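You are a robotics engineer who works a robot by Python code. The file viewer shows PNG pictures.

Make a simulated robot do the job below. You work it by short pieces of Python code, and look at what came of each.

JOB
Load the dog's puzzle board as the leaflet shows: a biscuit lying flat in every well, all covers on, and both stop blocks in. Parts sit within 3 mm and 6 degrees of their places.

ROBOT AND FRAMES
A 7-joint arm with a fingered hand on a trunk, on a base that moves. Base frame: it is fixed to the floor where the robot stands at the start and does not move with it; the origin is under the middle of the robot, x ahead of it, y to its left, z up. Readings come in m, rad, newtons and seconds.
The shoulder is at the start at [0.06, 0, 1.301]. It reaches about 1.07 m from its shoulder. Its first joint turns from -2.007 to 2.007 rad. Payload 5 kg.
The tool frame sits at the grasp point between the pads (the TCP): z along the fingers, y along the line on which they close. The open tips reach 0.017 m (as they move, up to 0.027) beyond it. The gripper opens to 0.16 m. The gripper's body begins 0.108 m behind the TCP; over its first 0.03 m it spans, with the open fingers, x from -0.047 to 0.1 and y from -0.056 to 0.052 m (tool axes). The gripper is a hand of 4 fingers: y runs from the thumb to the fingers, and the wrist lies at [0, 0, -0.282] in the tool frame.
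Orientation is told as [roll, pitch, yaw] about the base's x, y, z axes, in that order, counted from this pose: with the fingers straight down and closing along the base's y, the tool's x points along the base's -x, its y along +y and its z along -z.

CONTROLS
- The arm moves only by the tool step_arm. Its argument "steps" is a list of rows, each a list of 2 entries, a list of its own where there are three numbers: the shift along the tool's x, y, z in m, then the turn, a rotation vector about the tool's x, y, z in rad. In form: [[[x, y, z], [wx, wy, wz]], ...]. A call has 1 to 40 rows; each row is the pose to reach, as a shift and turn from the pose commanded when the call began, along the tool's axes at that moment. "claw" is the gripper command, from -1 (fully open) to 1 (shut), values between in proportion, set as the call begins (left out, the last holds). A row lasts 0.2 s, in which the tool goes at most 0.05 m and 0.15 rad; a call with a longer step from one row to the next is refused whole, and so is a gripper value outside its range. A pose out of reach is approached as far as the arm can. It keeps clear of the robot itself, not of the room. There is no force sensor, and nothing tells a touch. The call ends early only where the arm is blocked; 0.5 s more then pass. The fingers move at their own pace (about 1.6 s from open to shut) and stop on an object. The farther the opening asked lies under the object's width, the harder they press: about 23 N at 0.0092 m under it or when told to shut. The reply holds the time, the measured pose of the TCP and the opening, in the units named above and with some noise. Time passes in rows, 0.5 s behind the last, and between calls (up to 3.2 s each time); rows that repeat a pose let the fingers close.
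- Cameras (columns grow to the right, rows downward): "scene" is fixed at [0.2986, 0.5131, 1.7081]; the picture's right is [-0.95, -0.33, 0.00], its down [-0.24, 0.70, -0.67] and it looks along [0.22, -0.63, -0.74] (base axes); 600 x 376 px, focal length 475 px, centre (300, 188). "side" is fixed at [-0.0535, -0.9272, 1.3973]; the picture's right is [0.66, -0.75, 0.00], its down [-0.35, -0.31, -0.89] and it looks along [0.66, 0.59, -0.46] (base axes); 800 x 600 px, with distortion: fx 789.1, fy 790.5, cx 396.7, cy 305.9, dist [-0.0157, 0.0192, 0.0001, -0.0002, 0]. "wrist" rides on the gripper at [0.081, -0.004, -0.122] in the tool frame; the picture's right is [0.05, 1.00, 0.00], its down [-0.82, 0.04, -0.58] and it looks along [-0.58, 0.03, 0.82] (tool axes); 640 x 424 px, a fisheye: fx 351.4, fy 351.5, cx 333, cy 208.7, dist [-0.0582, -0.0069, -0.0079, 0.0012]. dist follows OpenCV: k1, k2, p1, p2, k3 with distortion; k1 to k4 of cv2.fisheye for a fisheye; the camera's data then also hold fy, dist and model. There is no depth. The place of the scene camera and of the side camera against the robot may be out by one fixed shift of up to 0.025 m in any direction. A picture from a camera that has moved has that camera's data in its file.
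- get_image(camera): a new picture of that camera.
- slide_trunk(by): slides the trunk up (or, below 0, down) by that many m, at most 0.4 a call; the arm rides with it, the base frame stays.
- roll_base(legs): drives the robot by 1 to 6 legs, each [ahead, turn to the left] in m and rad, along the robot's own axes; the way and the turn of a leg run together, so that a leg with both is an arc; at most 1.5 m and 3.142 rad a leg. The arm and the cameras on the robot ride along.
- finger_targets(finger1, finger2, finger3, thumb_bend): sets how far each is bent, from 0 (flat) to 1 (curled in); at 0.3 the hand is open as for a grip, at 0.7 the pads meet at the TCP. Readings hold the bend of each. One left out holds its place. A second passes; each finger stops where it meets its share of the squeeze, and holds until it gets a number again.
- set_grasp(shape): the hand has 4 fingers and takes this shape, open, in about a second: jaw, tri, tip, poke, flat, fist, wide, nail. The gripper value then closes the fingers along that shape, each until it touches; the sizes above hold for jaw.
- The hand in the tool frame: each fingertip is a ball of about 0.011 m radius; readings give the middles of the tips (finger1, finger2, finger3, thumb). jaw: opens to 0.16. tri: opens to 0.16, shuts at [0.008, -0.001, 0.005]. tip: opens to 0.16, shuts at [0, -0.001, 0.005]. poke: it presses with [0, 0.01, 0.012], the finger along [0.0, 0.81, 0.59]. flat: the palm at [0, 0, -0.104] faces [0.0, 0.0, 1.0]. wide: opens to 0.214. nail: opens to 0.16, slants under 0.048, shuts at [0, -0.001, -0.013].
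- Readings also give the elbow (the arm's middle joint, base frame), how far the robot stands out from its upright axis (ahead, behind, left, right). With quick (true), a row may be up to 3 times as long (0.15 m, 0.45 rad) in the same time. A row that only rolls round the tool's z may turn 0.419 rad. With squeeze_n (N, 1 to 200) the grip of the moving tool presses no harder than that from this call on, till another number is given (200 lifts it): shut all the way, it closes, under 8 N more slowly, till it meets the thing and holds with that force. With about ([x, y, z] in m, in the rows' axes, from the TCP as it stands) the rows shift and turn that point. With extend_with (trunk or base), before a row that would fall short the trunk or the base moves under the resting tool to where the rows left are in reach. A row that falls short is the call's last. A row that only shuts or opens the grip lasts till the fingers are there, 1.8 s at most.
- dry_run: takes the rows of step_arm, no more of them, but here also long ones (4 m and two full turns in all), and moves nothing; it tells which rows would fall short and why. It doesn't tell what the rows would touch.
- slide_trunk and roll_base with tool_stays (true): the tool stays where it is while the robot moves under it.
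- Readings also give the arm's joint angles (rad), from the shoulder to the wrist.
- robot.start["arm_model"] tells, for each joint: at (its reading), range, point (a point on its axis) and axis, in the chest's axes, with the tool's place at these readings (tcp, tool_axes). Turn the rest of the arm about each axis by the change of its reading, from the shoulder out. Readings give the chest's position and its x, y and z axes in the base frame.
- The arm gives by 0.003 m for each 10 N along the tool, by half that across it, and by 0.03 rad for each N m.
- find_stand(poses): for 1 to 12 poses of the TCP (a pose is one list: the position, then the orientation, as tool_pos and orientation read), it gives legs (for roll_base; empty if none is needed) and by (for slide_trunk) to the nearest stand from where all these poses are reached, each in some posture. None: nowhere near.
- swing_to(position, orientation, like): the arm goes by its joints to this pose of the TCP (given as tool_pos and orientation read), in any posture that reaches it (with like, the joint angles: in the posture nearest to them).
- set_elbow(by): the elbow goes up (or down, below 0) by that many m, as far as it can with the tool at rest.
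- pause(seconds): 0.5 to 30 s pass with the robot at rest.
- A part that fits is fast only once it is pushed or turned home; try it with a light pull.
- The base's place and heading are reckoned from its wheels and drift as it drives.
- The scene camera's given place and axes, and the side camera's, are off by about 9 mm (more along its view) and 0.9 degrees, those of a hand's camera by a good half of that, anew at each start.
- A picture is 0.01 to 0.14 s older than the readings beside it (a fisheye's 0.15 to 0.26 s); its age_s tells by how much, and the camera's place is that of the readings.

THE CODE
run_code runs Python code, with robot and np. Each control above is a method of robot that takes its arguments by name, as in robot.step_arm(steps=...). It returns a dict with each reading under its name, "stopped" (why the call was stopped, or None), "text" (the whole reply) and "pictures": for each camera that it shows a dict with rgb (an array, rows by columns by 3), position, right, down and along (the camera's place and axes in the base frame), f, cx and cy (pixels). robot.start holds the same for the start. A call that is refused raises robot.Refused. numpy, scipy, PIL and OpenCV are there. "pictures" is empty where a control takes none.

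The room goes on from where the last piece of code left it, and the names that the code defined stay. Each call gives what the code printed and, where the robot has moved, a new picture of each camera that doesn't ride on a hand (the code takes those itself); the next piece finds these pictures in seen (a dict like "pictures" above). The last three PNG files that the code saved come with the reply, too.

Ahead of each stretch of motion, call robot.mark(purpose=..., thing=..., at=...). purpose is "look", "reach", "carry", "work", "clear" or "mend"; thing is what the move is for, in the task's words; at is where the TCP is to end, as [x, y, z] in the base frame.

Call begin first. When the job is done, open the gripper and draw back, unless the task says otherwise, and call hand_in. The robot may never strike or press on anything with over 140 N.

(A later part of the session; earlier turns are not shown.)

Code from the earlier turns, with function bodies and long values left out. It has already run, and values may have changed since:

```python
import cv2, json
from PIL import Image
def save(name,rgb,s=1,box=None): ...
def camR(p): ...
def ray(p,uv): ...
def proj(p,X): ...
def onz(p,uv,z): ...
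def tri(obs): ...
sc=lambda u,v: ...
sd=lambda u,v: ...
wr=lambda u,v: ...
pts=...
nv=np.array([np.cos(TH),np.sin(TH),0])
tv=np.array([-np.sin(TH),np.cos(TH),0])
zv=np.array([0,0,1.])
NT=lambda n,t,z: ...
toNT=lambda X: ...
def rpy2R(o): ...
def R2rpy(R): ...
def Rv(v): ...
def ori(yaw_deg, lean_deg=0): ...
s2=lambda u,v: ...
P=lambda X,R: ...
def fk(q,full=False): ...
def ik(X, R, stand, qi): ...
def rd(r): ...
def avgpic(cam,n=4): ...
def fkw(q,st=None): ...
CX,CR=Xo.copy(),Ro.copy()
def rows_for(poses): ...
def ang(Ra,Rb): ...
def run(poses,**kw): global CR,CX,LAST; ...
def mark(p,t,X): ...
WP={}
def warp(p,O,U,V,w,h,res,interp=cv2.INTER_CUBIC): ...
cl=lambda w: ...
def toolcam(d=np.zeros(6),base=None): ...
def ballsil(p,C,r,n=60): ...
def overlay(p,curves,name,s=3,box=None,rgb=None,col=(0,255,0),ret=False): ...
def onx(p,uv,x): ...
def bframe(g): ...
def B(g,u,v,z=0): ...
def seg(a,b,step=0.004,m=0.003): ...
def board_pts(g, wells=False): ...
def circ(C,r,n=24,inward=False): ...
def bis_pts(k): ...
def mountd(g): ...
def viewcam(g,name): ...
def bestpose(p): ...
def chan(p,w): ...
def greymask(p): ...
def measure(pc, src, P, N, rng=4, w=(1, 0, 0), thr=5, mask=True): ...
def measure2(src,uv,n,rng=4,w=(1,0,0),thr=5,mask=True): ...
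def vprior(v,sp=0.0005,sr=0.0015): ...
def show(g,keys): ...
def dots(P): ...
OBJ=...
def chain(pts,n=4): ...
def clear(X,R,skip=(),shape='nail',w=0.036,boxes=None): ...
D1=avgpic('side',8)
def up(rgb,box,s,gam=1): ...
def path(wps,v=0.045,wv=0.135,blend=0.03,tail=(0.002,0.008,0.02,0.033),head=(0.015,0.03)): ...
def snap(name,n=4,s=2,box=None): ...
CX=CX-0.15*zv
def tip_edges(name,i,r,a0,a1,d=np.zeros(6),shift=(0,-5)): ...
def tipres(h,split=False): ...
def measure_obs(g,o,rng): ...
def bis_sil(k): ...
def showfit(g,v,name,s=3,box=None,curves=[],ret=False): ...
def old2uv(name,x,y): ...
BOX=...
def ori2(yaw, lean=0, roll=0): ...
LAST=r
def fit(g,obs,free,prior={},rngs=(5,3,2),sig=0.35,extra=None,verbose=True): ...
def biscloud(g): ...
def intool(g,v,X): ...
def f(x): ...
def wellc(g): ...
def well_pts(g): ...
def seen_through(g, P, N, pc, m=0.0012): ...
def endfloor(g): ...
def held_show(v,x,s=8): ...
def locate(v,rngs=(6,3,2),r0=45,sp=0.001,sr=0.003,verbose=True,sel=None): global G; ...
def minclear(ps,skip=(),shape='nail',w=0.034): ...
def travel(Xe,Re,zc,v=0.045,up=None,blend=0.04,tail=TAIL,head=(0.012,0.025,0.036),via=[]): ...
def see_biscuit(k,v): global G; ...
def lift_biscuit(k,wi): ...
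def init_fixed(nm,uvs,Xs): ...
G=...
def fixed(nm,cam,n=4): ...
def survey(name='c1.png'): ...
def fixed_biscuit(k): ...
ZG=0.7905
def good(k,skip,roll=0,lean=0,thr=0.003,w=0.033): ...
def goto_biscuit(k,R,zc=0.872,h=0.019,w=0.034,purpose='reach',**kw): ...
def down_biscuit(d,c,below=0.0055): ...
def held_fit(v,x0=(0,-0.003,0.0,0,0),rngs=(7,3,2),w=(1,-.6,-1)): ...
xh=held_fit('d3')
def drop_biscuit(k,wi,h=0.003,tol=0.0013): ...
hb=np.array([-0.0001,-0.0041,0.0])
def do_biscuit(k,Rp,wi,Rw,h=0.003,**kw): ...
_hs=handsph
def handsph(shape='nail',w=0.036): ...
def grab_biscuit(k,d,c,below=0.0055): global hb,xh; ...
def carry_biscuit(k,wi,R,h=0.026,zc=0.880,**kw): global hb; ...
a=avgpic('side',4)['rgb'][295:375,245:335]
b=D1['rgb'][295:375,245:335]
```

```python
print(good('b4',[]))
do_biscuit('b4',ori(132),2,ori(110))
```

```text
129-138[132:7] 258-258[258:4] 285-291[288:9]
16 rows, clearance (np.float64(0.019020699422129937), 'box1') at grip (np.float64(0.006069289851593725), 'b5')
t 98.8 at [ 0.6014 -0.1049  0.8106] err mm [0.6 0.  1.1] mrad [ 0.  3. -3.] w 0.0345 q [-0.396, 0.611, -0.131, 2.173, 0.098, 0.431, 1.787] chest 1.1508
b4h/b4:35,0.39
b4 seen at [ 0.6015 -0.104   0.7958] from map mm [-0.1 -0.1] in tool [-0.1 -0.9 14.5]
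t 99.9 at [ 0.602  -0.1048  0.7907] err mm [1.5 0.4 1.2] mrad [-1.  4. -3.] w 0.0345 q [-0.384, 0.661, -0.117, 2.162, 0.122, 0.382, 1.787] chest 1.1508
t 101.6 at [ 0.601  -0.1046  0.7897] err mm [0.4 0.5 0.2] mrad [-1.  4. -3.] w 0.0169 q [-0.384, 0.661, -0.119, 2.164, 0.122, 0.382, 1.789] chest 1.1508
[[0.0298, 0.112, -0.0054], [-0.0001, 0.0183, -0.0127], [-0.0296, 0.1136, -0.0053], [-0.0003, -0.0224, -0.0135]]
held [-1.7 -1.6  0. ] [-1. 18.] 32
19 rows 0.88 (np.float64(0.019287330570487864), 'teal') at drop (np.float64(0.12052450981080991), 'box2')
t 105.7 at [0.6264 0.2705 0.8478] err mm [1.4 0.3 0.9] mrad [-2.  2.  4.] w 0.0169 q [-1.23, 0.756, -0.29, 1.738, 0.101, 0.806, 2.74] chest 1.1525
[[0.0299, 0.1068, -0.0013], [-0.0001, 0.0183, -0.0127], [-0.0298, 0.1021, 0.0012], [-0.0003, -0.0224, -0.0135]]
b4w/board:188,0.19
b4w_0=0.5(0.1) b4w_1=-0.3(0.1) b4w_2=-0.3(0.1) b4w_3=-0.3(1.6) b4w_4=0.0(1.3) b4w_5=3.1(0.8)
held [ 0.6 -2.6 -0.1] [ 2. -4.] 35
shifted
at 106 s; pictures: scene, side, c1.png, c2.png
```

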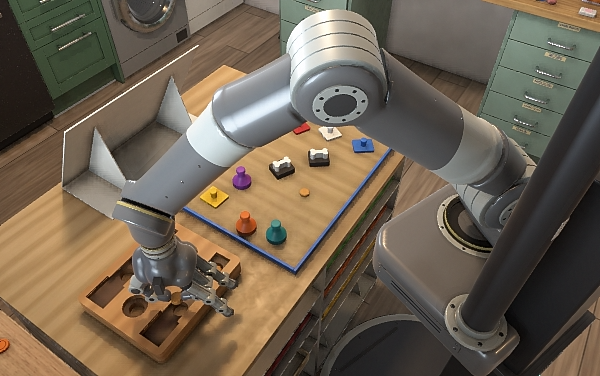

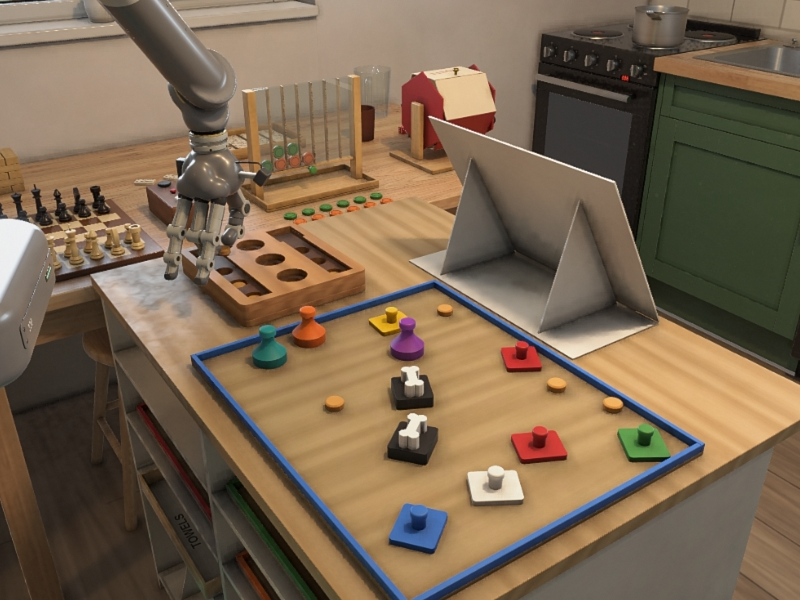

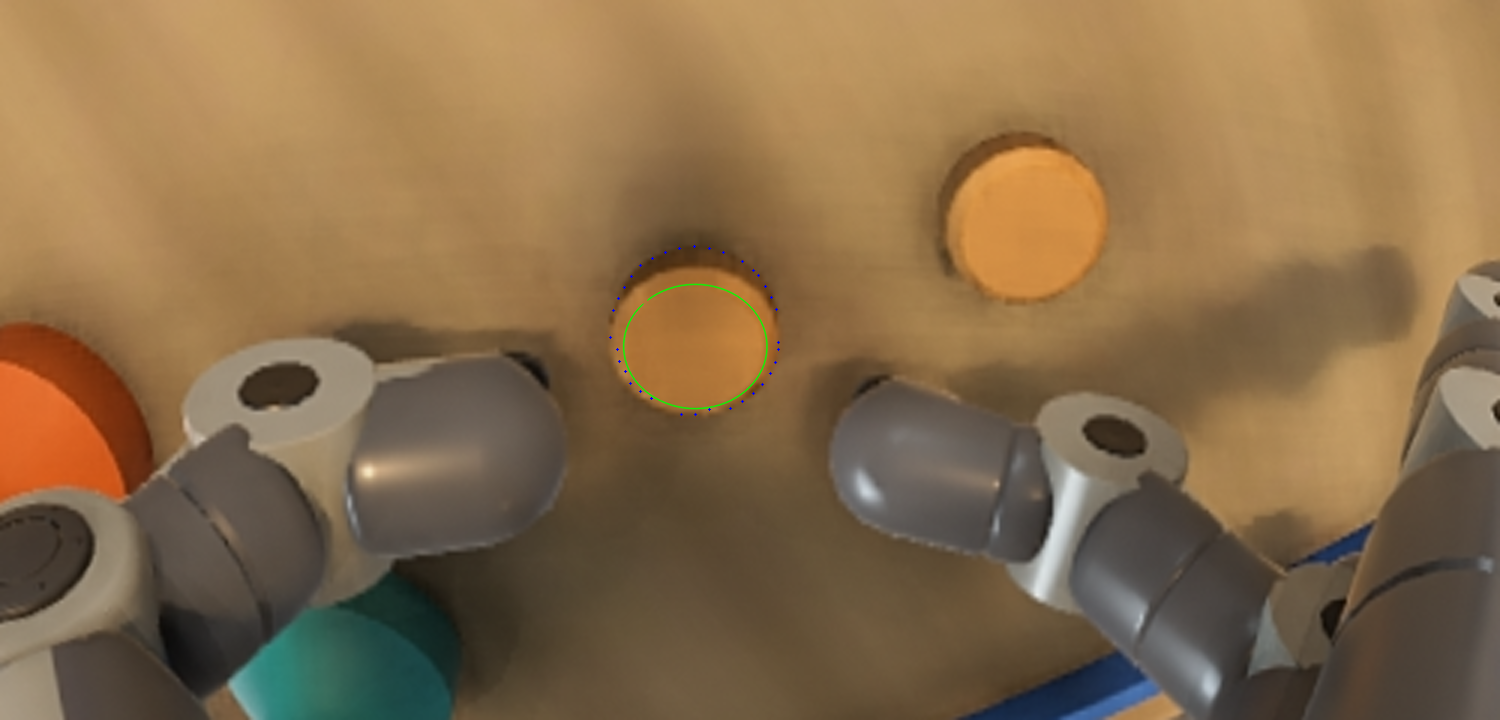

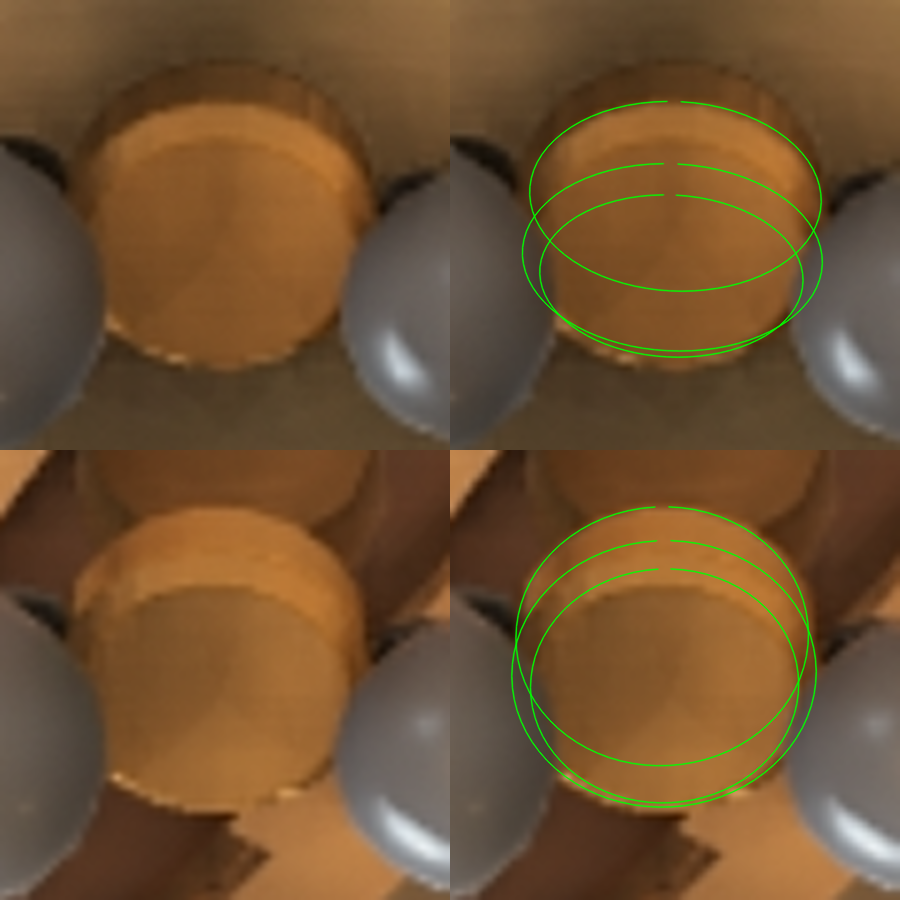

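```python
hb=np.array([0.0003,-0.0024,0]); drop_biscuit('b4',2)
def grab_biscuit(k,d,c,below=0.0055):
    global hb,xh
    down_biscuit(d,c,below)
    run([(CX,CR)],claw=cl(0.012),squeeze_n=5); print(LAST['fingertips']); snap(k+'g',3,0)
    tp=np.array(LAST['fingertips']); xh=np.array([0,(tp[1,1]+tp[3,1])/2+0.0003,0,0,0]); hb=xh[:3]; return 0.014<LAST['gripper_width']<0.0195
```

```text
t 107.0 at [0.623  0.2717 0.8242] err mm [0.9 0.1 0.2] mrad [-1.  1.  4.] w 0.0169 q [-1.227, 0.798, -0.278, 1.738, 0.131, 0.759, 2.747] chest 1.1525
off well [-0.3  0.9  3. ] w 0.0169
t 108.7 at [0.6228 0.272  0.8248] err mm [0.7 0.4 0.2] mrad [-2.  2.  4.] w 0.0341 q [-1.227, 0.794, -0.279, 1.742, 0.131, 0.759, 2.747] chest 1.1525
[[0.0301, 0.1204, -0.0109], [0.0, 0.027, -0.0118], [-0.0298, 0.123, -0.0141], [-0.0002, -0.0303, -0.0141]]
at 109 s; pictures: scene, side, c1.png
```

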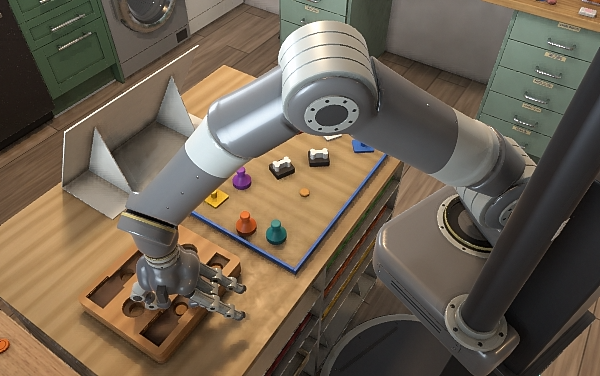

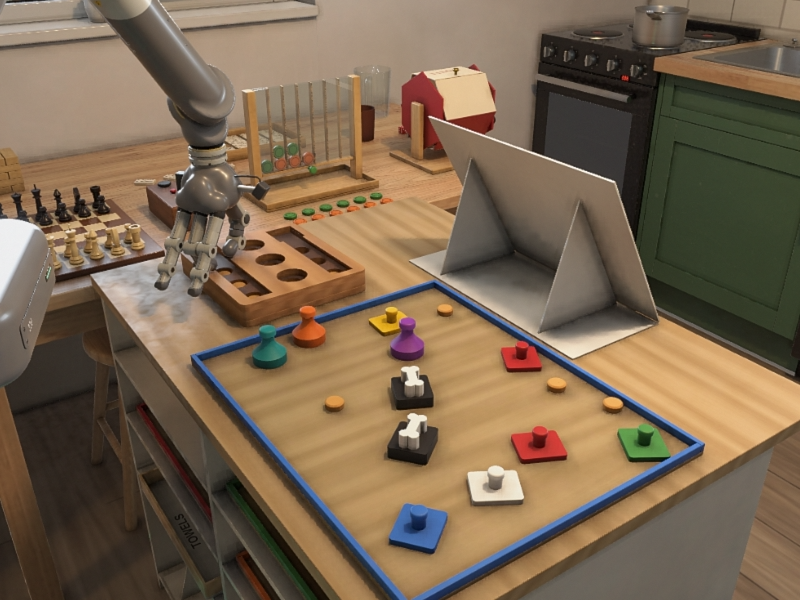

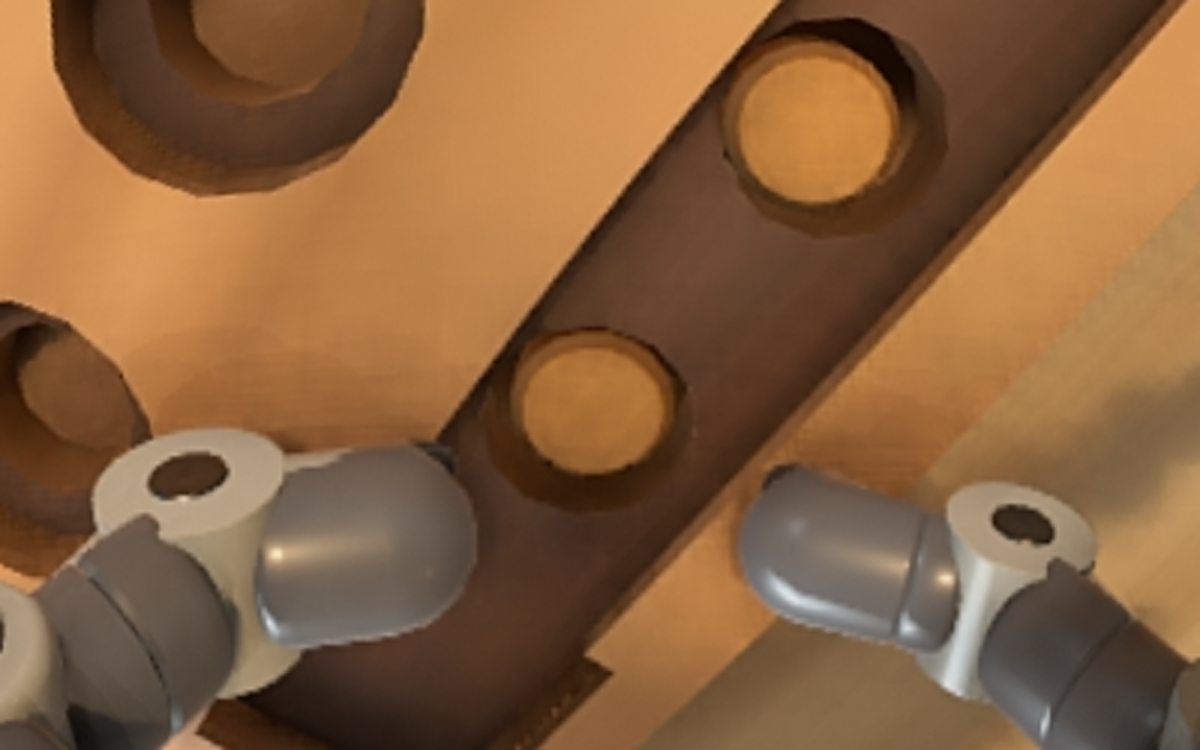

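```python
print(good('b5',[]))
do_biscuit('b5',ori(139),7,ori2(139,0,6),h=0.006)
```

```text
135-144[138:10] 273-327[306:23] 351-354[354:7] 378-378[378:4]
18 rows, clearance (np.float64(0.02105033263327413), 'box1') at grip (np.float64(0.011423733451490996), 'box1')
t 112.6 at [ 0.5953 -0.159   0.8094] err mm [ 2.4 -0.8 -0.1] mrad [2. 2. 4.] w 0.034 q [-0.278, 0.616, -0.143, 2.169, 0.122, 0.431, 1.51] chest 1.1508
b5h/b5:35,0.35
b5 seen at [ 0.5939 -0.1573  0.7952] from map mm [ 0.6 -0.2] in tool [-0.6 -1.2 14.1]
t 113.5 at [ 0.5921 -0.1567  0.7903] err mm [-0.2  1.2  0.4] mrad [2. 2. 4.] w 0.034 q [-0.267, 0.663, -0.126, 2.166, 0.15, 0.382, 1.511] chest 1.1508
t 115.2 at [ 0.5918 -0.1569  0.7908] err mm [-0.4  1.1  0.9] mrad [2. 2. 4.] w 0.0176 q [-0.265, 0.661, -0.126, 2.166, 0.15, 0.38, 1.511] chest 1.1508
[[0.0302, 0.1136, -0.0063], [0.0001, 0.018, -0.0123], [-0.0298, 0.1137, -0.0055], [0.0001, -0.0229, -0.0138]]
20 rows 0.88 (np.float64(0.022241867215107448), 'box4') at drop (np.float64(0.07595514132955695), 'box2')
t 119.4 at [0.7008 0.2439 0.8481] err mm [0.1 0.9 1.2] mrad [ 3. -5.  1.] w 0.0174 q [-1.075, 0.888, -0.229, 1.456, -0.127, 1.056, 2.213] chest 1.1512
[[0.0299, 0.1005, 0.0022], [0.0001, 0.018, -0.0123], [-0.0301, 0.1058, -0.0003], [0.0001, -0.0229, -0.0138]]
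b5w/board:245,0.27
b5w_0=0.1(0.1) b5w_1=-0.3(0.1) b5w_2=0.8(0.1) b5w_3=-2.3(1.1) b5w_4=1.3(1.0) b5w_5=0.7(0.7)
held [ 1.6 -2.4 -0.2] [ 2. -2.] 37
t 120.9 at [0.6997 0.2441 0.8251] err mm [ 0.3  1.1 -0.5] mrad [ 3. -5. -1.] w 0.0174 q [-1.073, 0.92, -0.223, 1.456, -0.108, 1.016, 2.224] chest 1.1512
off well [-0.6  0.3  5.1] w 0.0174
t 122.5 at [0.701  0.2429 0.8269] err mm [ 1.5 -0.1  0.7] mrad [ 3. -5. -1.] w 0.0339 q [-1.072, 0.92, -0.223, 1.456, -0.108, 1.018, 2.222] chest 1.1512
[[0.0298, 0.1254, -0.0147], [0.0003, 0.0273, -0.0117], [-0.0308, 0.1246, -0.0138], [0.0001, -0.0295, -0.0145]]
at 123 s; pictures: scene, side, c2.png, c1.png
```

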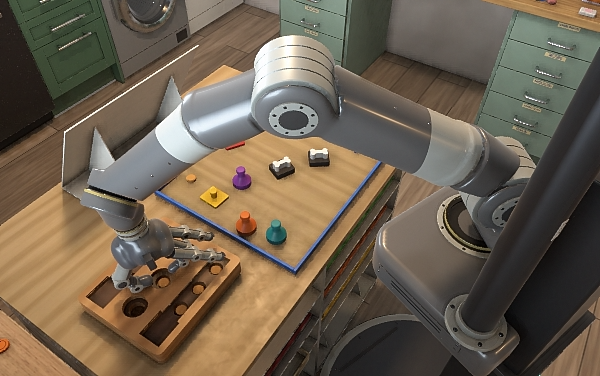

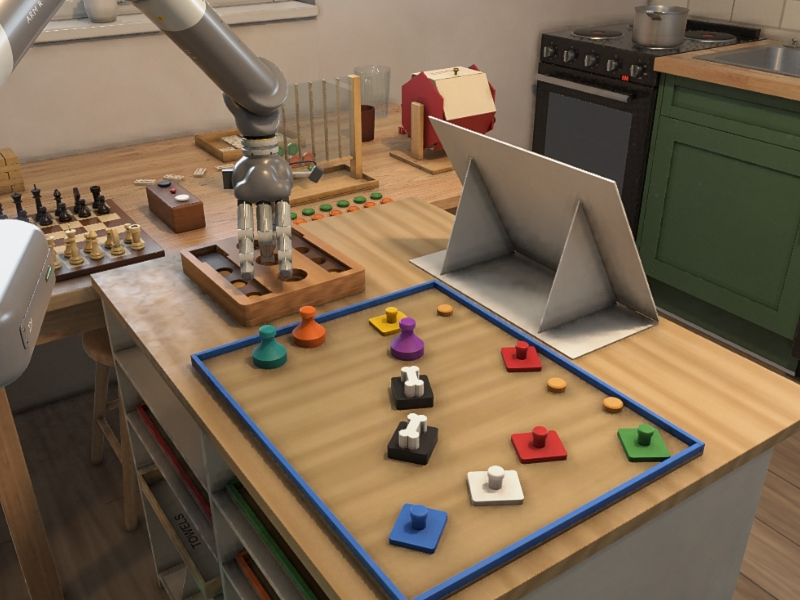

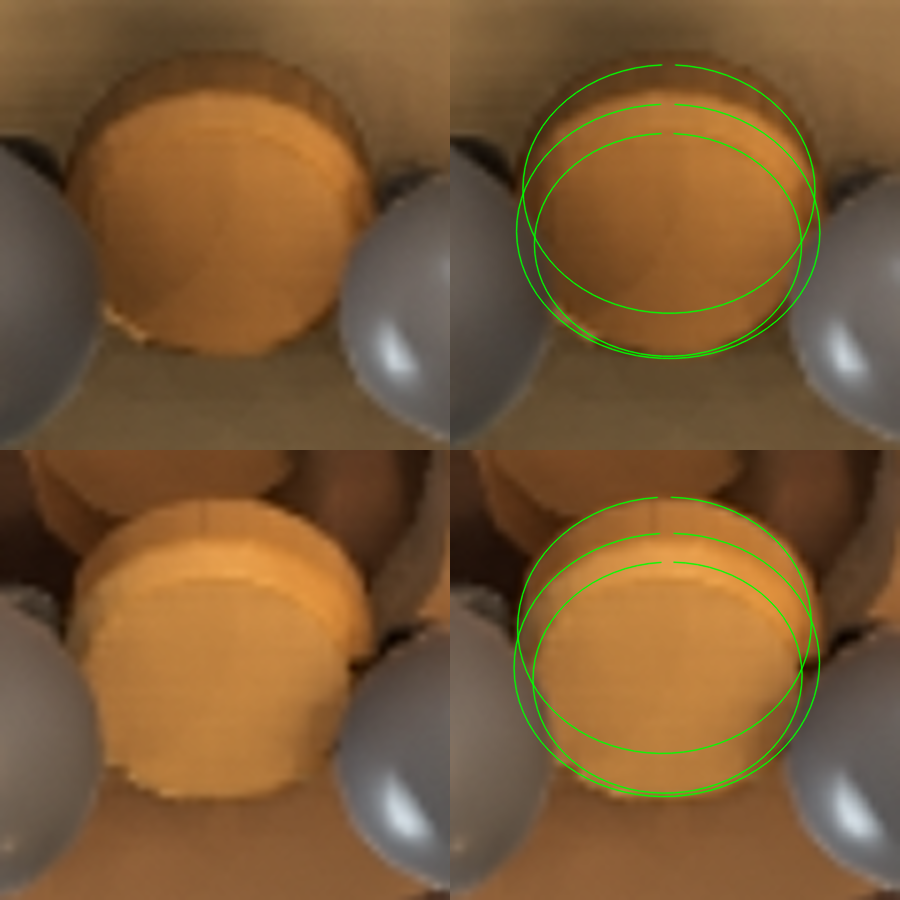

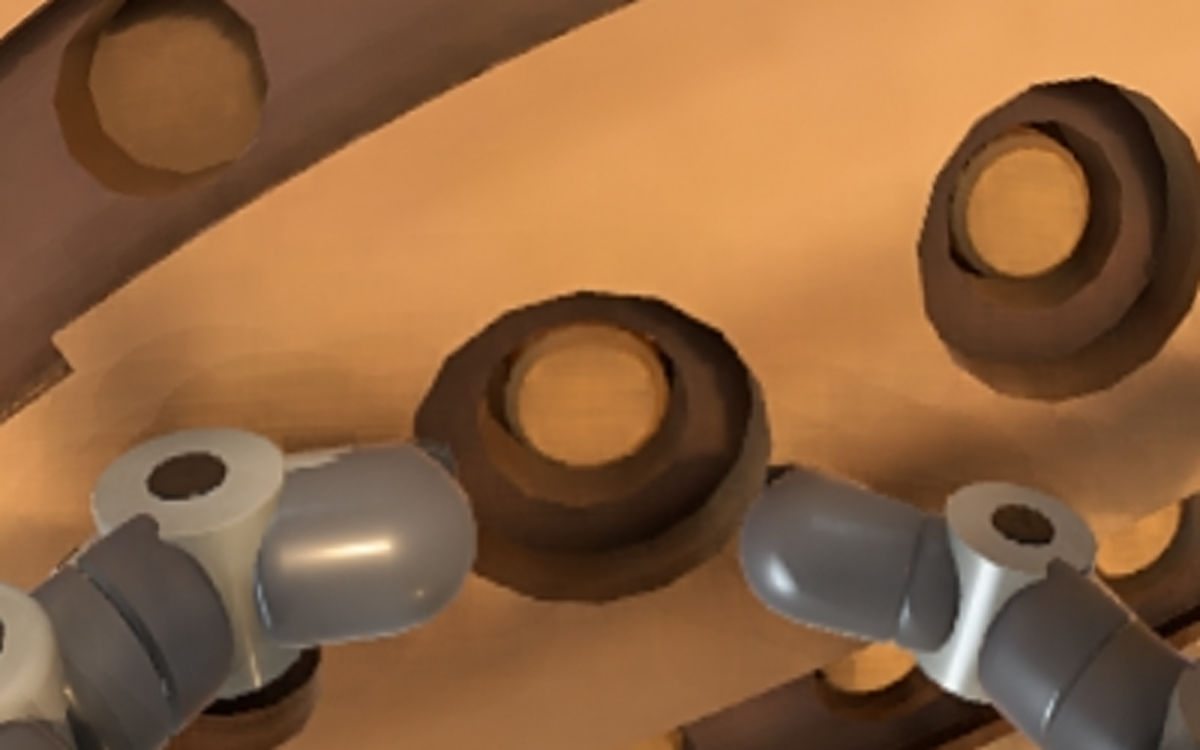

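```python
def good2(k,roll,lean,ys=np.arange(120,230,4)):
    f=lambda y,s:clear(NT(OBJ[k][0],OBJ[k][1],ZG),ori2(y,lean,roll),[k],s,0.033 if s=='nail' else 0.017)
    print(k,roll,lean,' '.join(f"{y}:{f(y,'nail')[0]*1000:.0f}/{f(y,'nailH')[0]*1000:.0f}" for y in ys if f(y,'nail')[0]>0.002))
for k in('b1','b2','b3'):
    for roll,lean in((0,0),(4,0),(6,0),(6,4),(8,4)): good2(k,roll,lean)
do_biscuit('b1',ori(150),8,ori2(150,0,6),h=0.006,zc=0.86)
```

```text
b1 0 0 140:4/7 144:7/10 148:9/13 152:7/15 156:8/13 160:10/6 164:2/-0 180:3/-5 184:6/0 188:4/-4
b1 4 0 140:2/6 144:5/8 148:9/11 152:12/14 156:14/14 160:14/7 164:7/-0 168:2/-7 176:3/-11 180:7/-5 184:11/1 188:11/-1 192:6/-4 196:2/-5 204:3/-12 208:4/-12 212:3/-8 216:2/-5
b1 6 0 144:5/7 148:8/10 152:12/13 156:12/14 160:11/7 164:10/0 168:7/-7 172:6/-12 176:7/-11 180:10/-4 184:12/2 188:12/1 192:10/-1 196:6/-1 200:6/-5 204:7/-11 208:6/-12 212:5/-6 216:4/-1 220:3/-1 224:2/-1
b1 6 4 140:2/5 144:5/8 148:9/11 152:12/15 156:11/14 160:11/8 164:11/1 168:9/-6 172:8/-10 176:8/-10 180:11/-5 184:13/1 188:12/3 192:9/1 196:5/1 200:4/-4 204:4/-11 208:6/-12 212:5/-8 216:4/-2 220:3/1 224:2/-2
b1 8 4 144:4/7 148:8/10 152:10/12 156:9/12 160:9/9 164:8/2 168:9/-4 172:9/-7 176:9/-7 180:10/-4 184:11/2 188:13/7 192:13/5 196:9/3 200:8/-4 204:8/-10 208:8/-11 212:7/-7 216:6/-1 220:3/4
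b2 0 0 212:3/-12
b2 4 0 192:3/5 196:5/2 208:4/-12 212:6/-12 216:5/-8 220:5/-3 224:4/3 228:3/6
b2 6 0 196:4/3 200:6/1 204:6/-5 208:7/-12 212:8/-12 216:7/-7 220:6/-2 224:5/3 228:5/7
b2 6 4 192:2/5 196:5/3 200:4/1 204:4/-5 208:5/-11 212:9/-12 216:8/-8 220:7/-3 224:6/2 228:5/7
b2 8 4 196:4/3 200:7/2 204:8/-4 208:9/-11 212:11/-11 216:9/-7 220:8/-2 224:7/3 228:7/8
b3 0 0 
b3 4 0 164:2/-11 168:3/-9 172:4/-9 176:3/-9
b3 6 0 164:3/-11 168:7/-6 172:5/-5 176:4/-6 180:2/-6
b3 6 4 164:4/-10 168:5/-7 172:5/-7 176:5/-7 180:3/-7
b3 8 4 164:3/-7 168:7/-6 172:4/-4 176:3/-6
15 rows, clearance (np.float64(0.019350354154741196), 'purple') at grip (np.float64(0.007056986270477142), 'red2')
t 125.7 at [ 0.871  -0.0339  0.8089] err mm [-0.7  0.3 -0.6] mrad [-2. -1.  2.] w 0.0339 q [-0.49, 1.086, -0.143, 1.143, -0.131, 1.079, 1.52] chest 1.151
b1h/b1:34,0.38
b1 seen at [ 0.8727 -0.0335  0.7955] from map mm [ 0.7 -0.4] in tool [ 1.3 -1.1 13.4]
t 126.8 at [ 0.8727 -0.0351  0.7908] err mm [-0.2 -0.4  0.2] mrad [-2. -1.  2.] w 0.0339 q [-0.489, 1.124, -0.141, 1.121, -0.122, 1.059, 1.527] chest 1.151
t 128.5 at [ 0.8726 -0.0355  0.7912] err mm [-0.3 -0.7  0.6] mrad [-2. -1.  2.] w 0.0182 q [-0.489, 1.122, -0.141, 1.122, -0.124, 1.059, 1.527] chest 1.151
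[[0.0303, 0.1129, -0.0051], [0.0005, 0.0193, -0.0118], [-0.0308, 0.1114, -0.0054], [-0.0003, -0.023, -0.0139]]
19 rows 0.88 (np.float64(0.022241867215107337), 'box4') at drop (np.float64(0.14972906693015678), 'box2')
t 132.7 at [0.6999 0.3203 0.8463] err mm [ 0.  -1.1 -0.6] mrad [5. 1. 1.] w 0.0178 q [-1.127, 0.979, -0.171, 1.257, -0.22, 1.171, 2.129] chest 1.1506
[[0.0304, 0.0999, 0.0019], [0.0002, 0.018, -0.0111], [-0.0299, 0.0996, 0.0018], [-0.0003, -0.023, -0.0139]]
b1w/board:224,0.24
b1w_0=0.1(0.1) b1w_1=0.2(0.1) b1w_2=-0.4(0.2) b1w_3=0.1(1.1) b1w_4=1.5(1.7) b1w_5=2.2(0.8)
held [-0.  -1.7 -0.1] [ 0. -0.] 26
t 133.8 at [0.6998 0.3222 0.8265] err mm [-0.1  0.9 -0.7] mrad [5. 1. 1.] w 0.0178 q [-1.127, 1.011, -0.169, 1.251, -0.206, 1.14, 2.14] chest 1.1506
off well [-0.4  0.6  6. ] w 0.0178
t 135.4 at [0.6996 0.3215 0.8284] err mm [-0.3  0.2  0.6] mrad [5. 1. 1.] w 0.0342 q [-1.127, 1.007, -0.169, 1.255, -0.206, 1.14, 2.14] chest 1.1506
[[0.0293, 0.1237, -0.0143], [0.0004, 0.0266, -0.012], [-0.0301, 0.1218, -0.0125], [0.0003, -0.0299, -0.0152]]
at 135 s; pictures: scene, side, c2.png, c1.png
```

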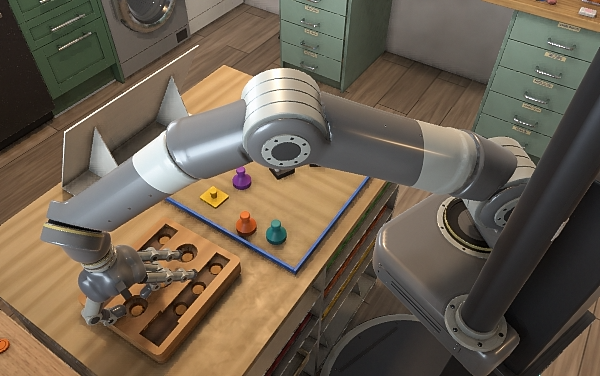

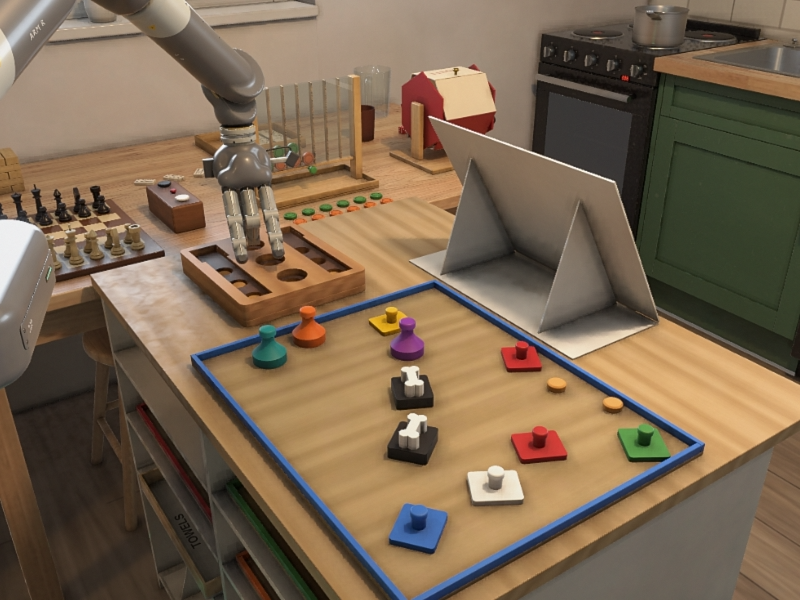

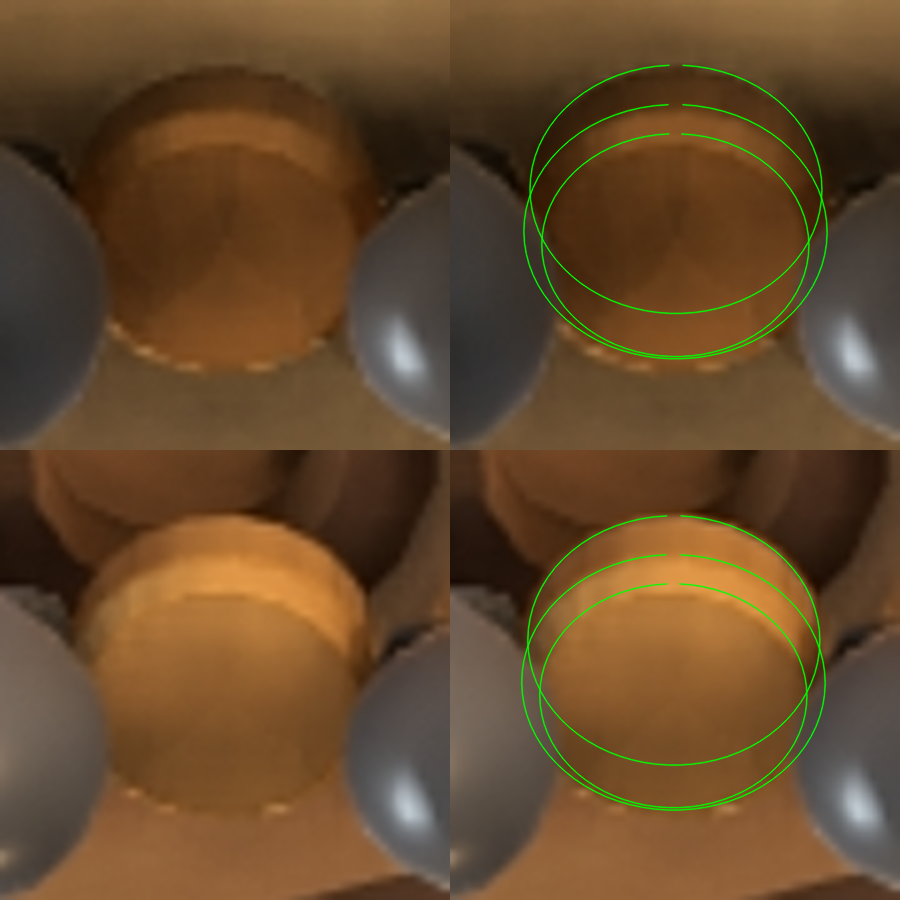

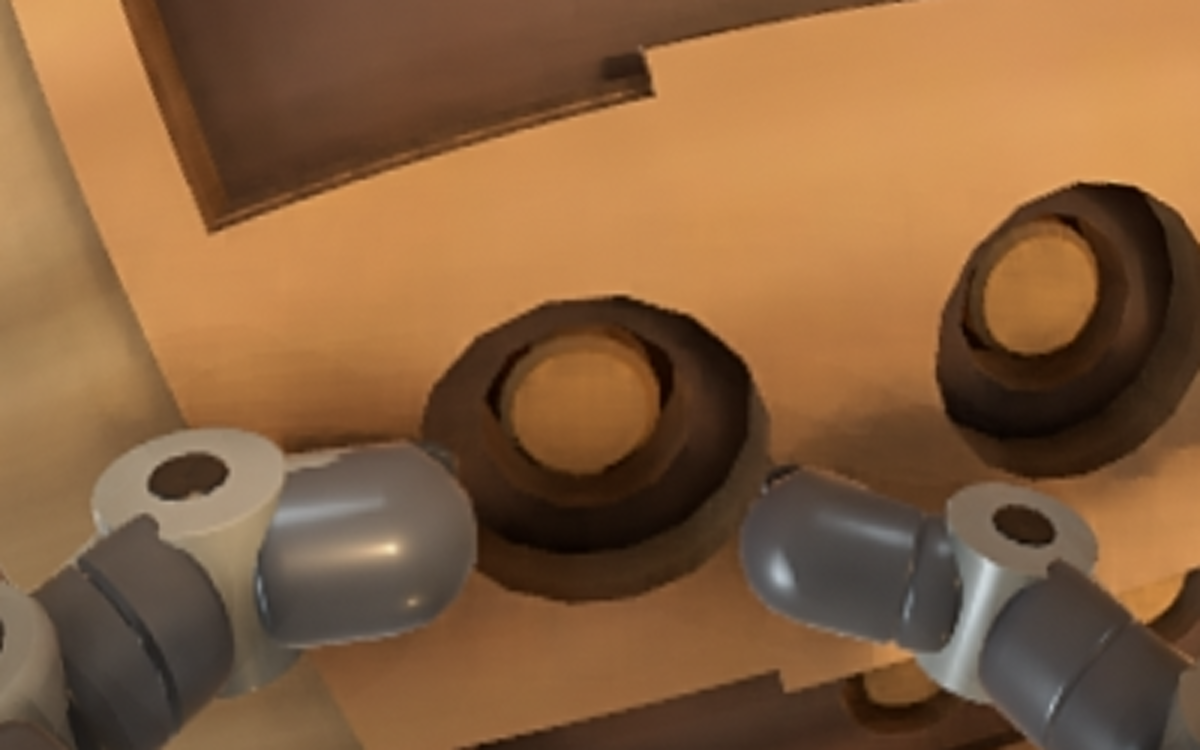

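```python
for k in('leafTL','leafTR'):
    X,e=tri([(viewcam(G,'S1'),sc(*pts[k][0])),(viewcam(G,'D1'),sd(*pts[k][1]))]); print(k,toNT(X).round(3),e)
def leafclear(X,R):
    S=np.array([(0.085,0,-0.125,0.028),(0,0,-0.14,0.06),(0,0,-0.21,0.05),(0,0,-0.282,0.06)]); P=X+S[:,:3]@R.T; n,t,z=P@nv,P@tv,P[:,2]
    a=np.array([0.982,1.056]); b=np.array([1.14,0.785]); s=np.clip(((np.c_[n,z]-a)@(b-a))/((b-a)@(b-a)),0,1); d=np.linalg.norm(np.c_[n,z]-a-np.outer(s,b-a),axis=1)
    return (np.hypot(d,np.maximum(np.maximum(-0.25-t,t-0.18),0))-S[:,3]).min()
Rp=ori2(197,0,5.5); via=[(NT(0.79,-0.10,0.872),ori2(183,0,5.5))]
ps=travel(NT(*OBJ['b2'][:2],ZG+0.019),Rp,0.872,via=via); print(min(leafclear(*p) for p in ps),robot.dry_run(steps=rows_for(ps))['text'][:60])
d,c=goto_biscuit('b2',Rp,via=via)
```

```text
leafTL [0.988 0.171 1.043] [array([-0. , -0.1]), array([-0.1,  0.1])]
leafTR [ 0.985 -0.248  1.044] [array([-0.2, -0.6]), array([-0.7,  1. ])]
0.050838738123191105 every row is in reach
fingertips at the last pose, as now be
23 rows, clearance (np.float64(0.02057411537421861), 'red2') at grip (np.float64(0.005703179028235096), 'red2')
t 140.2 at [ 0.8652 -0.294   0.8109] err mm [-0.8 -0.4  1.3] mrad [-1.  3. -3.] w 0.0342 q [-0.084, 1.114, -0.016, 1.075, -0.347, 1.037, 0.51] chest 1.1508
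b2h/b2:26,0.82
b2 seen at [ 0.8648 -0.292   0.7952] from map mm [-0.6  0.6] in tool [ 0.4 -3.5 15.3]
at 140 s; pictures: scene, side, c1.png
```

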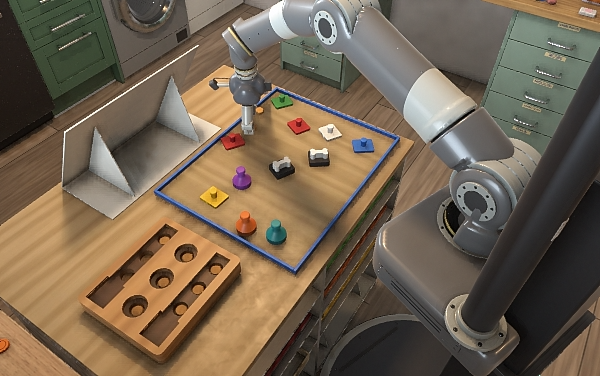

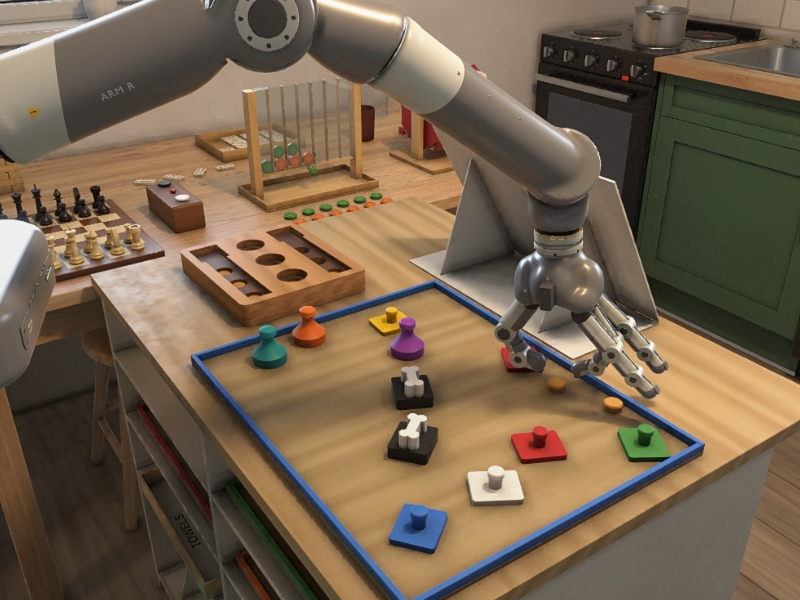

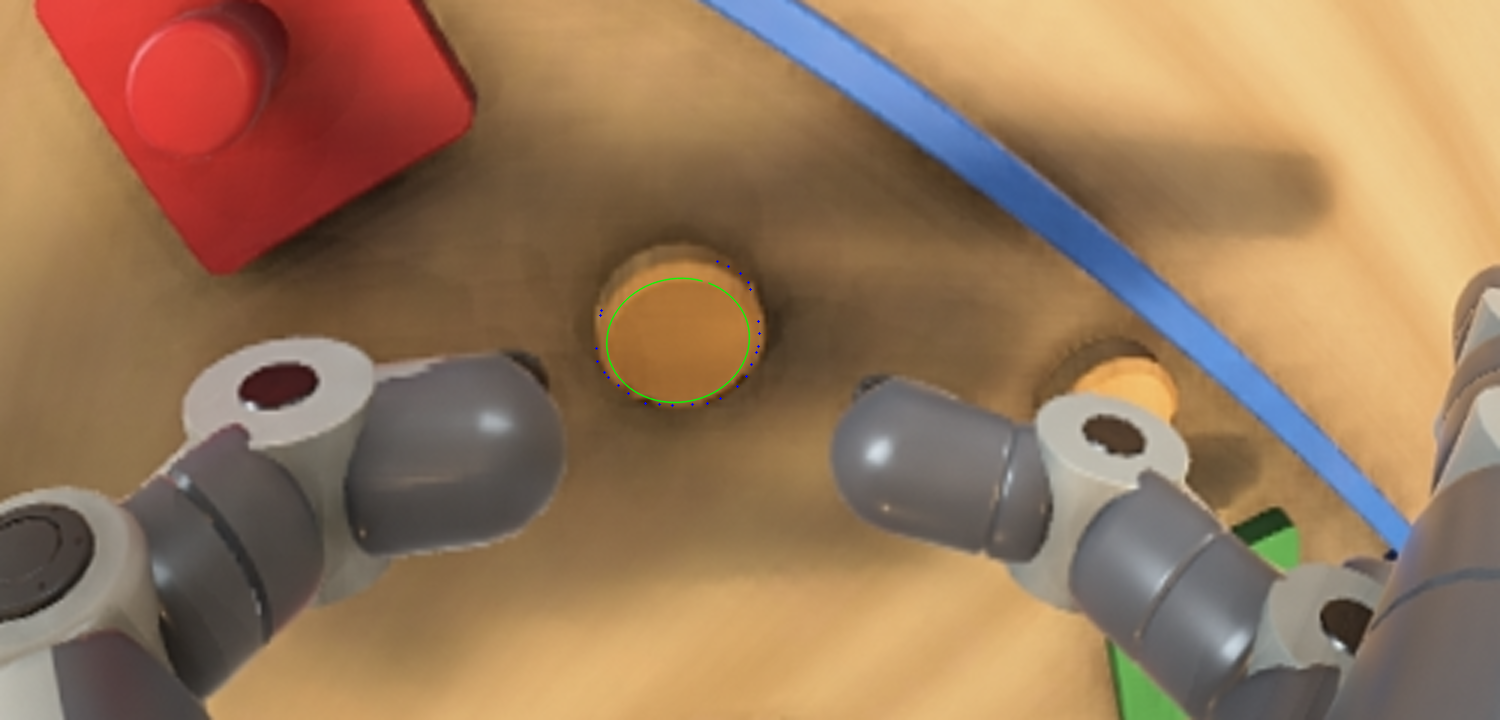

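```python
ok=grab_biscuit('b2',d,c,0.0054); print(ok)
ok=ok and lift_biscuit('b2',4); snap('d3',3,0)
Image.fromarray(np.vstack([up(WP[k]['rgb'],(230,150,430,240),6) for k in('b2g','d3')])).save('c1.png')
```

```text
t 141.3 at [ 0.8669 -0.2924  0.7898] err mm [1.  0.4 1.1] mrad [-1.  3. -3.] w 0.0342 q [-0.086, 1.148, -0.016, 1.063, -0.34, 1.009, 0.522] chest 1.1508
t 142.8 at [ 0.8668 -0.2923  0.7903] err mm [0.9 0.4 1.6] mrad [-1.  3. -3.] w 0.017 q [-0.086, 1.148, -0.016, 1.063, -0.34, 1.009, 0.522] chest 1.1508
[[0.0298, 0.11, -0.0034], [0.0004, 0.0175, -0.0104], [-0.0296, 0.1101, -0.0029], [0.0001, -0.0228, -0.0145]]
True
t 144.2 at [ 0.8661 -0.2941  0.8177] err mm [ 0.2 -1.4  0. ] mrad [-1.  3. -3.] w 0.0171 q [-0.066, 1.101, 0.016, 1.08, -0.387, 1.047, 0.524] chest 1.1511
[[0.0307, 0.1118, -0.0031], [-0.0002, 0.0176, -0.0123], [-0.0293, 0.1037, 0.0006], [0.0001, -0.0228, -0.0145]]
at 144 s; pictures: scene, side, c1.png
```

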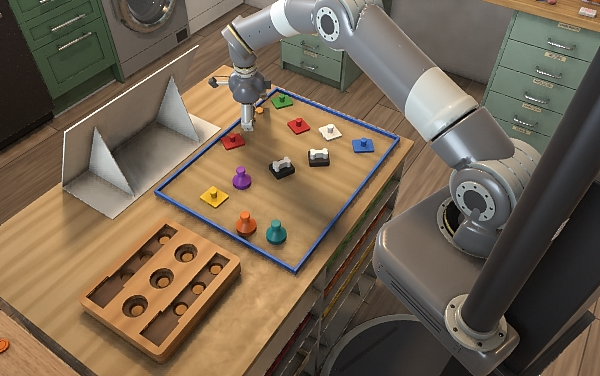

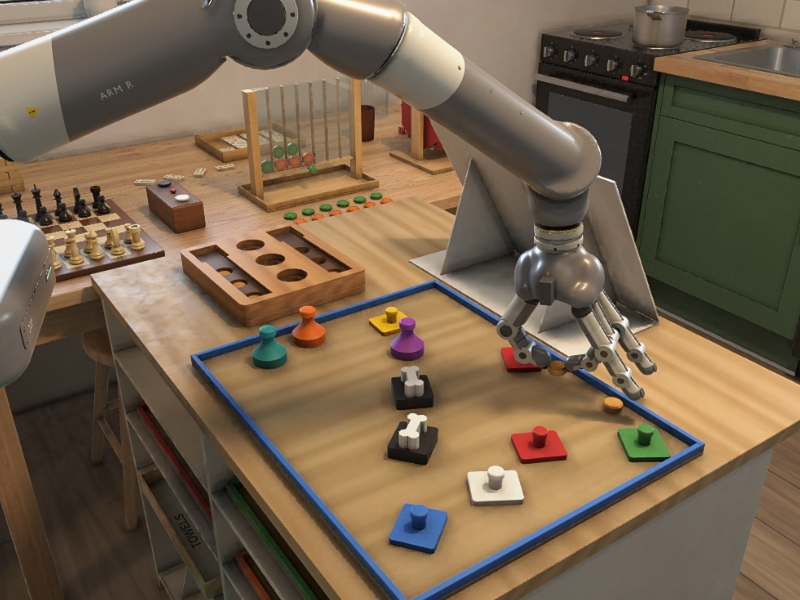

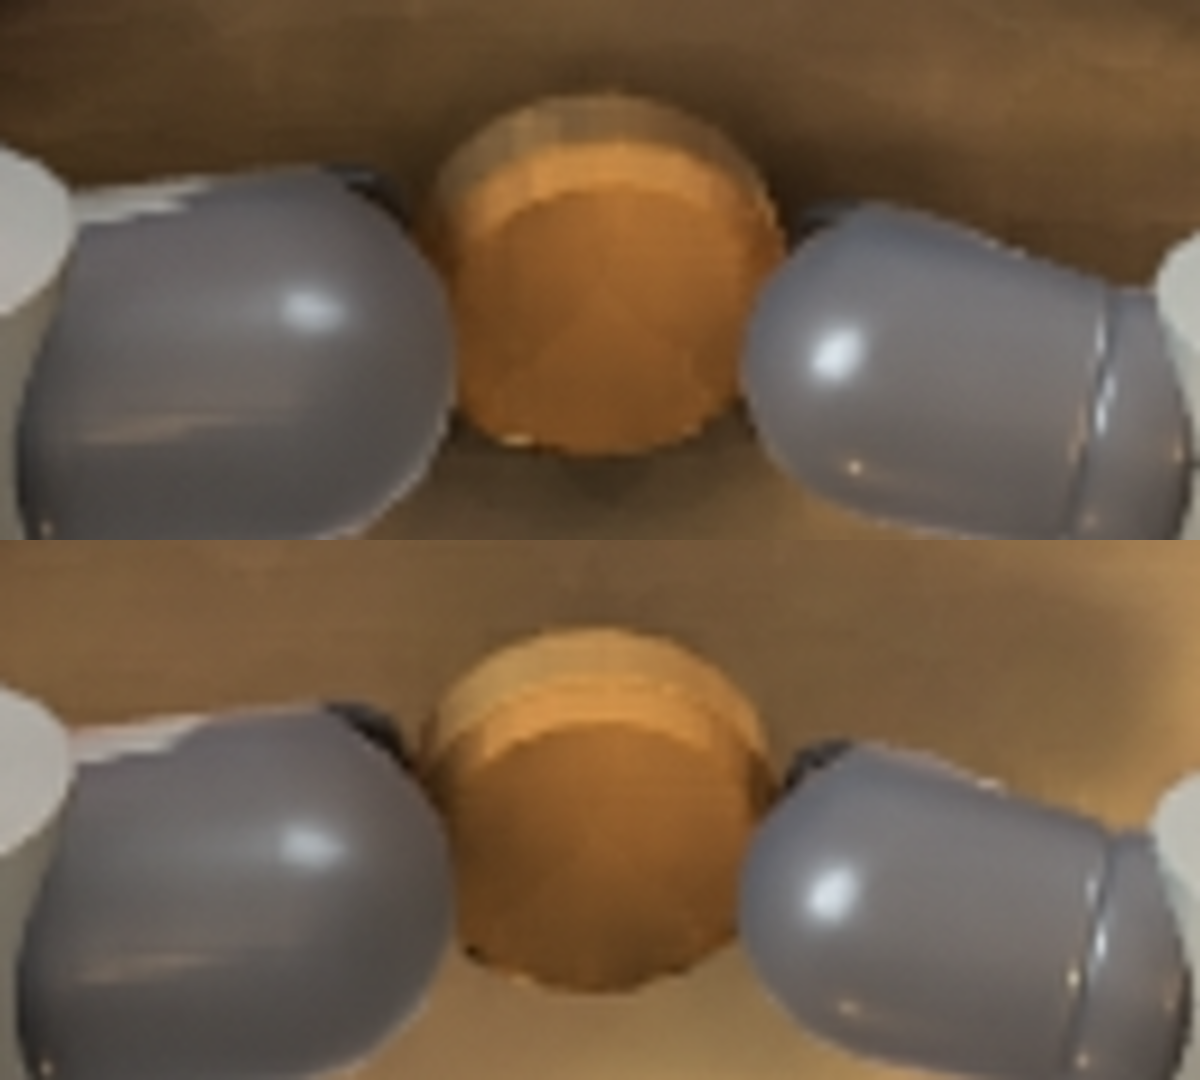

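```python
if carry_biscuit('b2',4,ori2(185,0,6),zc=0.875,via=[(NT(0.80,-0.12,0.878),ori2(192,0,5.7))]): drop_biscuit('b2',4,0.006)
```

```text
21 rows 0.875 (np.float64(0.022241867215107448), 'box4') at drop (np.float64(0.04965218135651743), 'box2')
t 148.7 at [0.7787 0.2153 0.8471] err mm [0.  0.2 0.2] mrad [ 1.  2. -1.] w 0.017 q [-0.876, 0.958, -0.051, 1.288, -0.367, 1.07, 1.482] chest 1.1512
[[0.0307, 0.1118, -0.0031], [-0.0002, 0.0176, -0.0123], [-0.0293, 0.1037, 0.0006], [0.0001, -0.0228, -0.0145]]
b2w/board:248,0.23
b2w_0=0.0(0.1) b2w_1=-0.3(0.2) b2w_2=0.5(0.2) b2w_3=-2.9(1.3) b2w_4=0.6(1.0) b2w_5=1.4(0.8)
held [-0.5 -2.1  0. ] [0. 2.] 23
t 149.8 at [0.7789 0.2154 0.8267] err mm [ 0.1 -0.   0.2] mrad [ 1.  2. -1.] w 0.017 q [-0.876, 0.993, -0.051, 1.279, -0.358, 1.04, 1.494] chest 1.1512
off well [-0.7  0.5  6.4] w 0.017
t 151.5 at [0.7789 0.2154 0.8269] err mm [ 0.1 -0.  -0.2] mrad [ 1.  2. -1.] w 0.0339 q [-0.876, 0.991, -0.051, 1.279, -0.358, 1.038, 1.496] chest 1.1512
[[0.0301, 0.1202, -0.0113], [0.0, 0.0284, -0.0112], [-0.0299, 0.1233, -0.0122], [0.0001, -0.0296, -0.0141]]
at 152 s; pictures: scene, side, c2.png, c1.png
```

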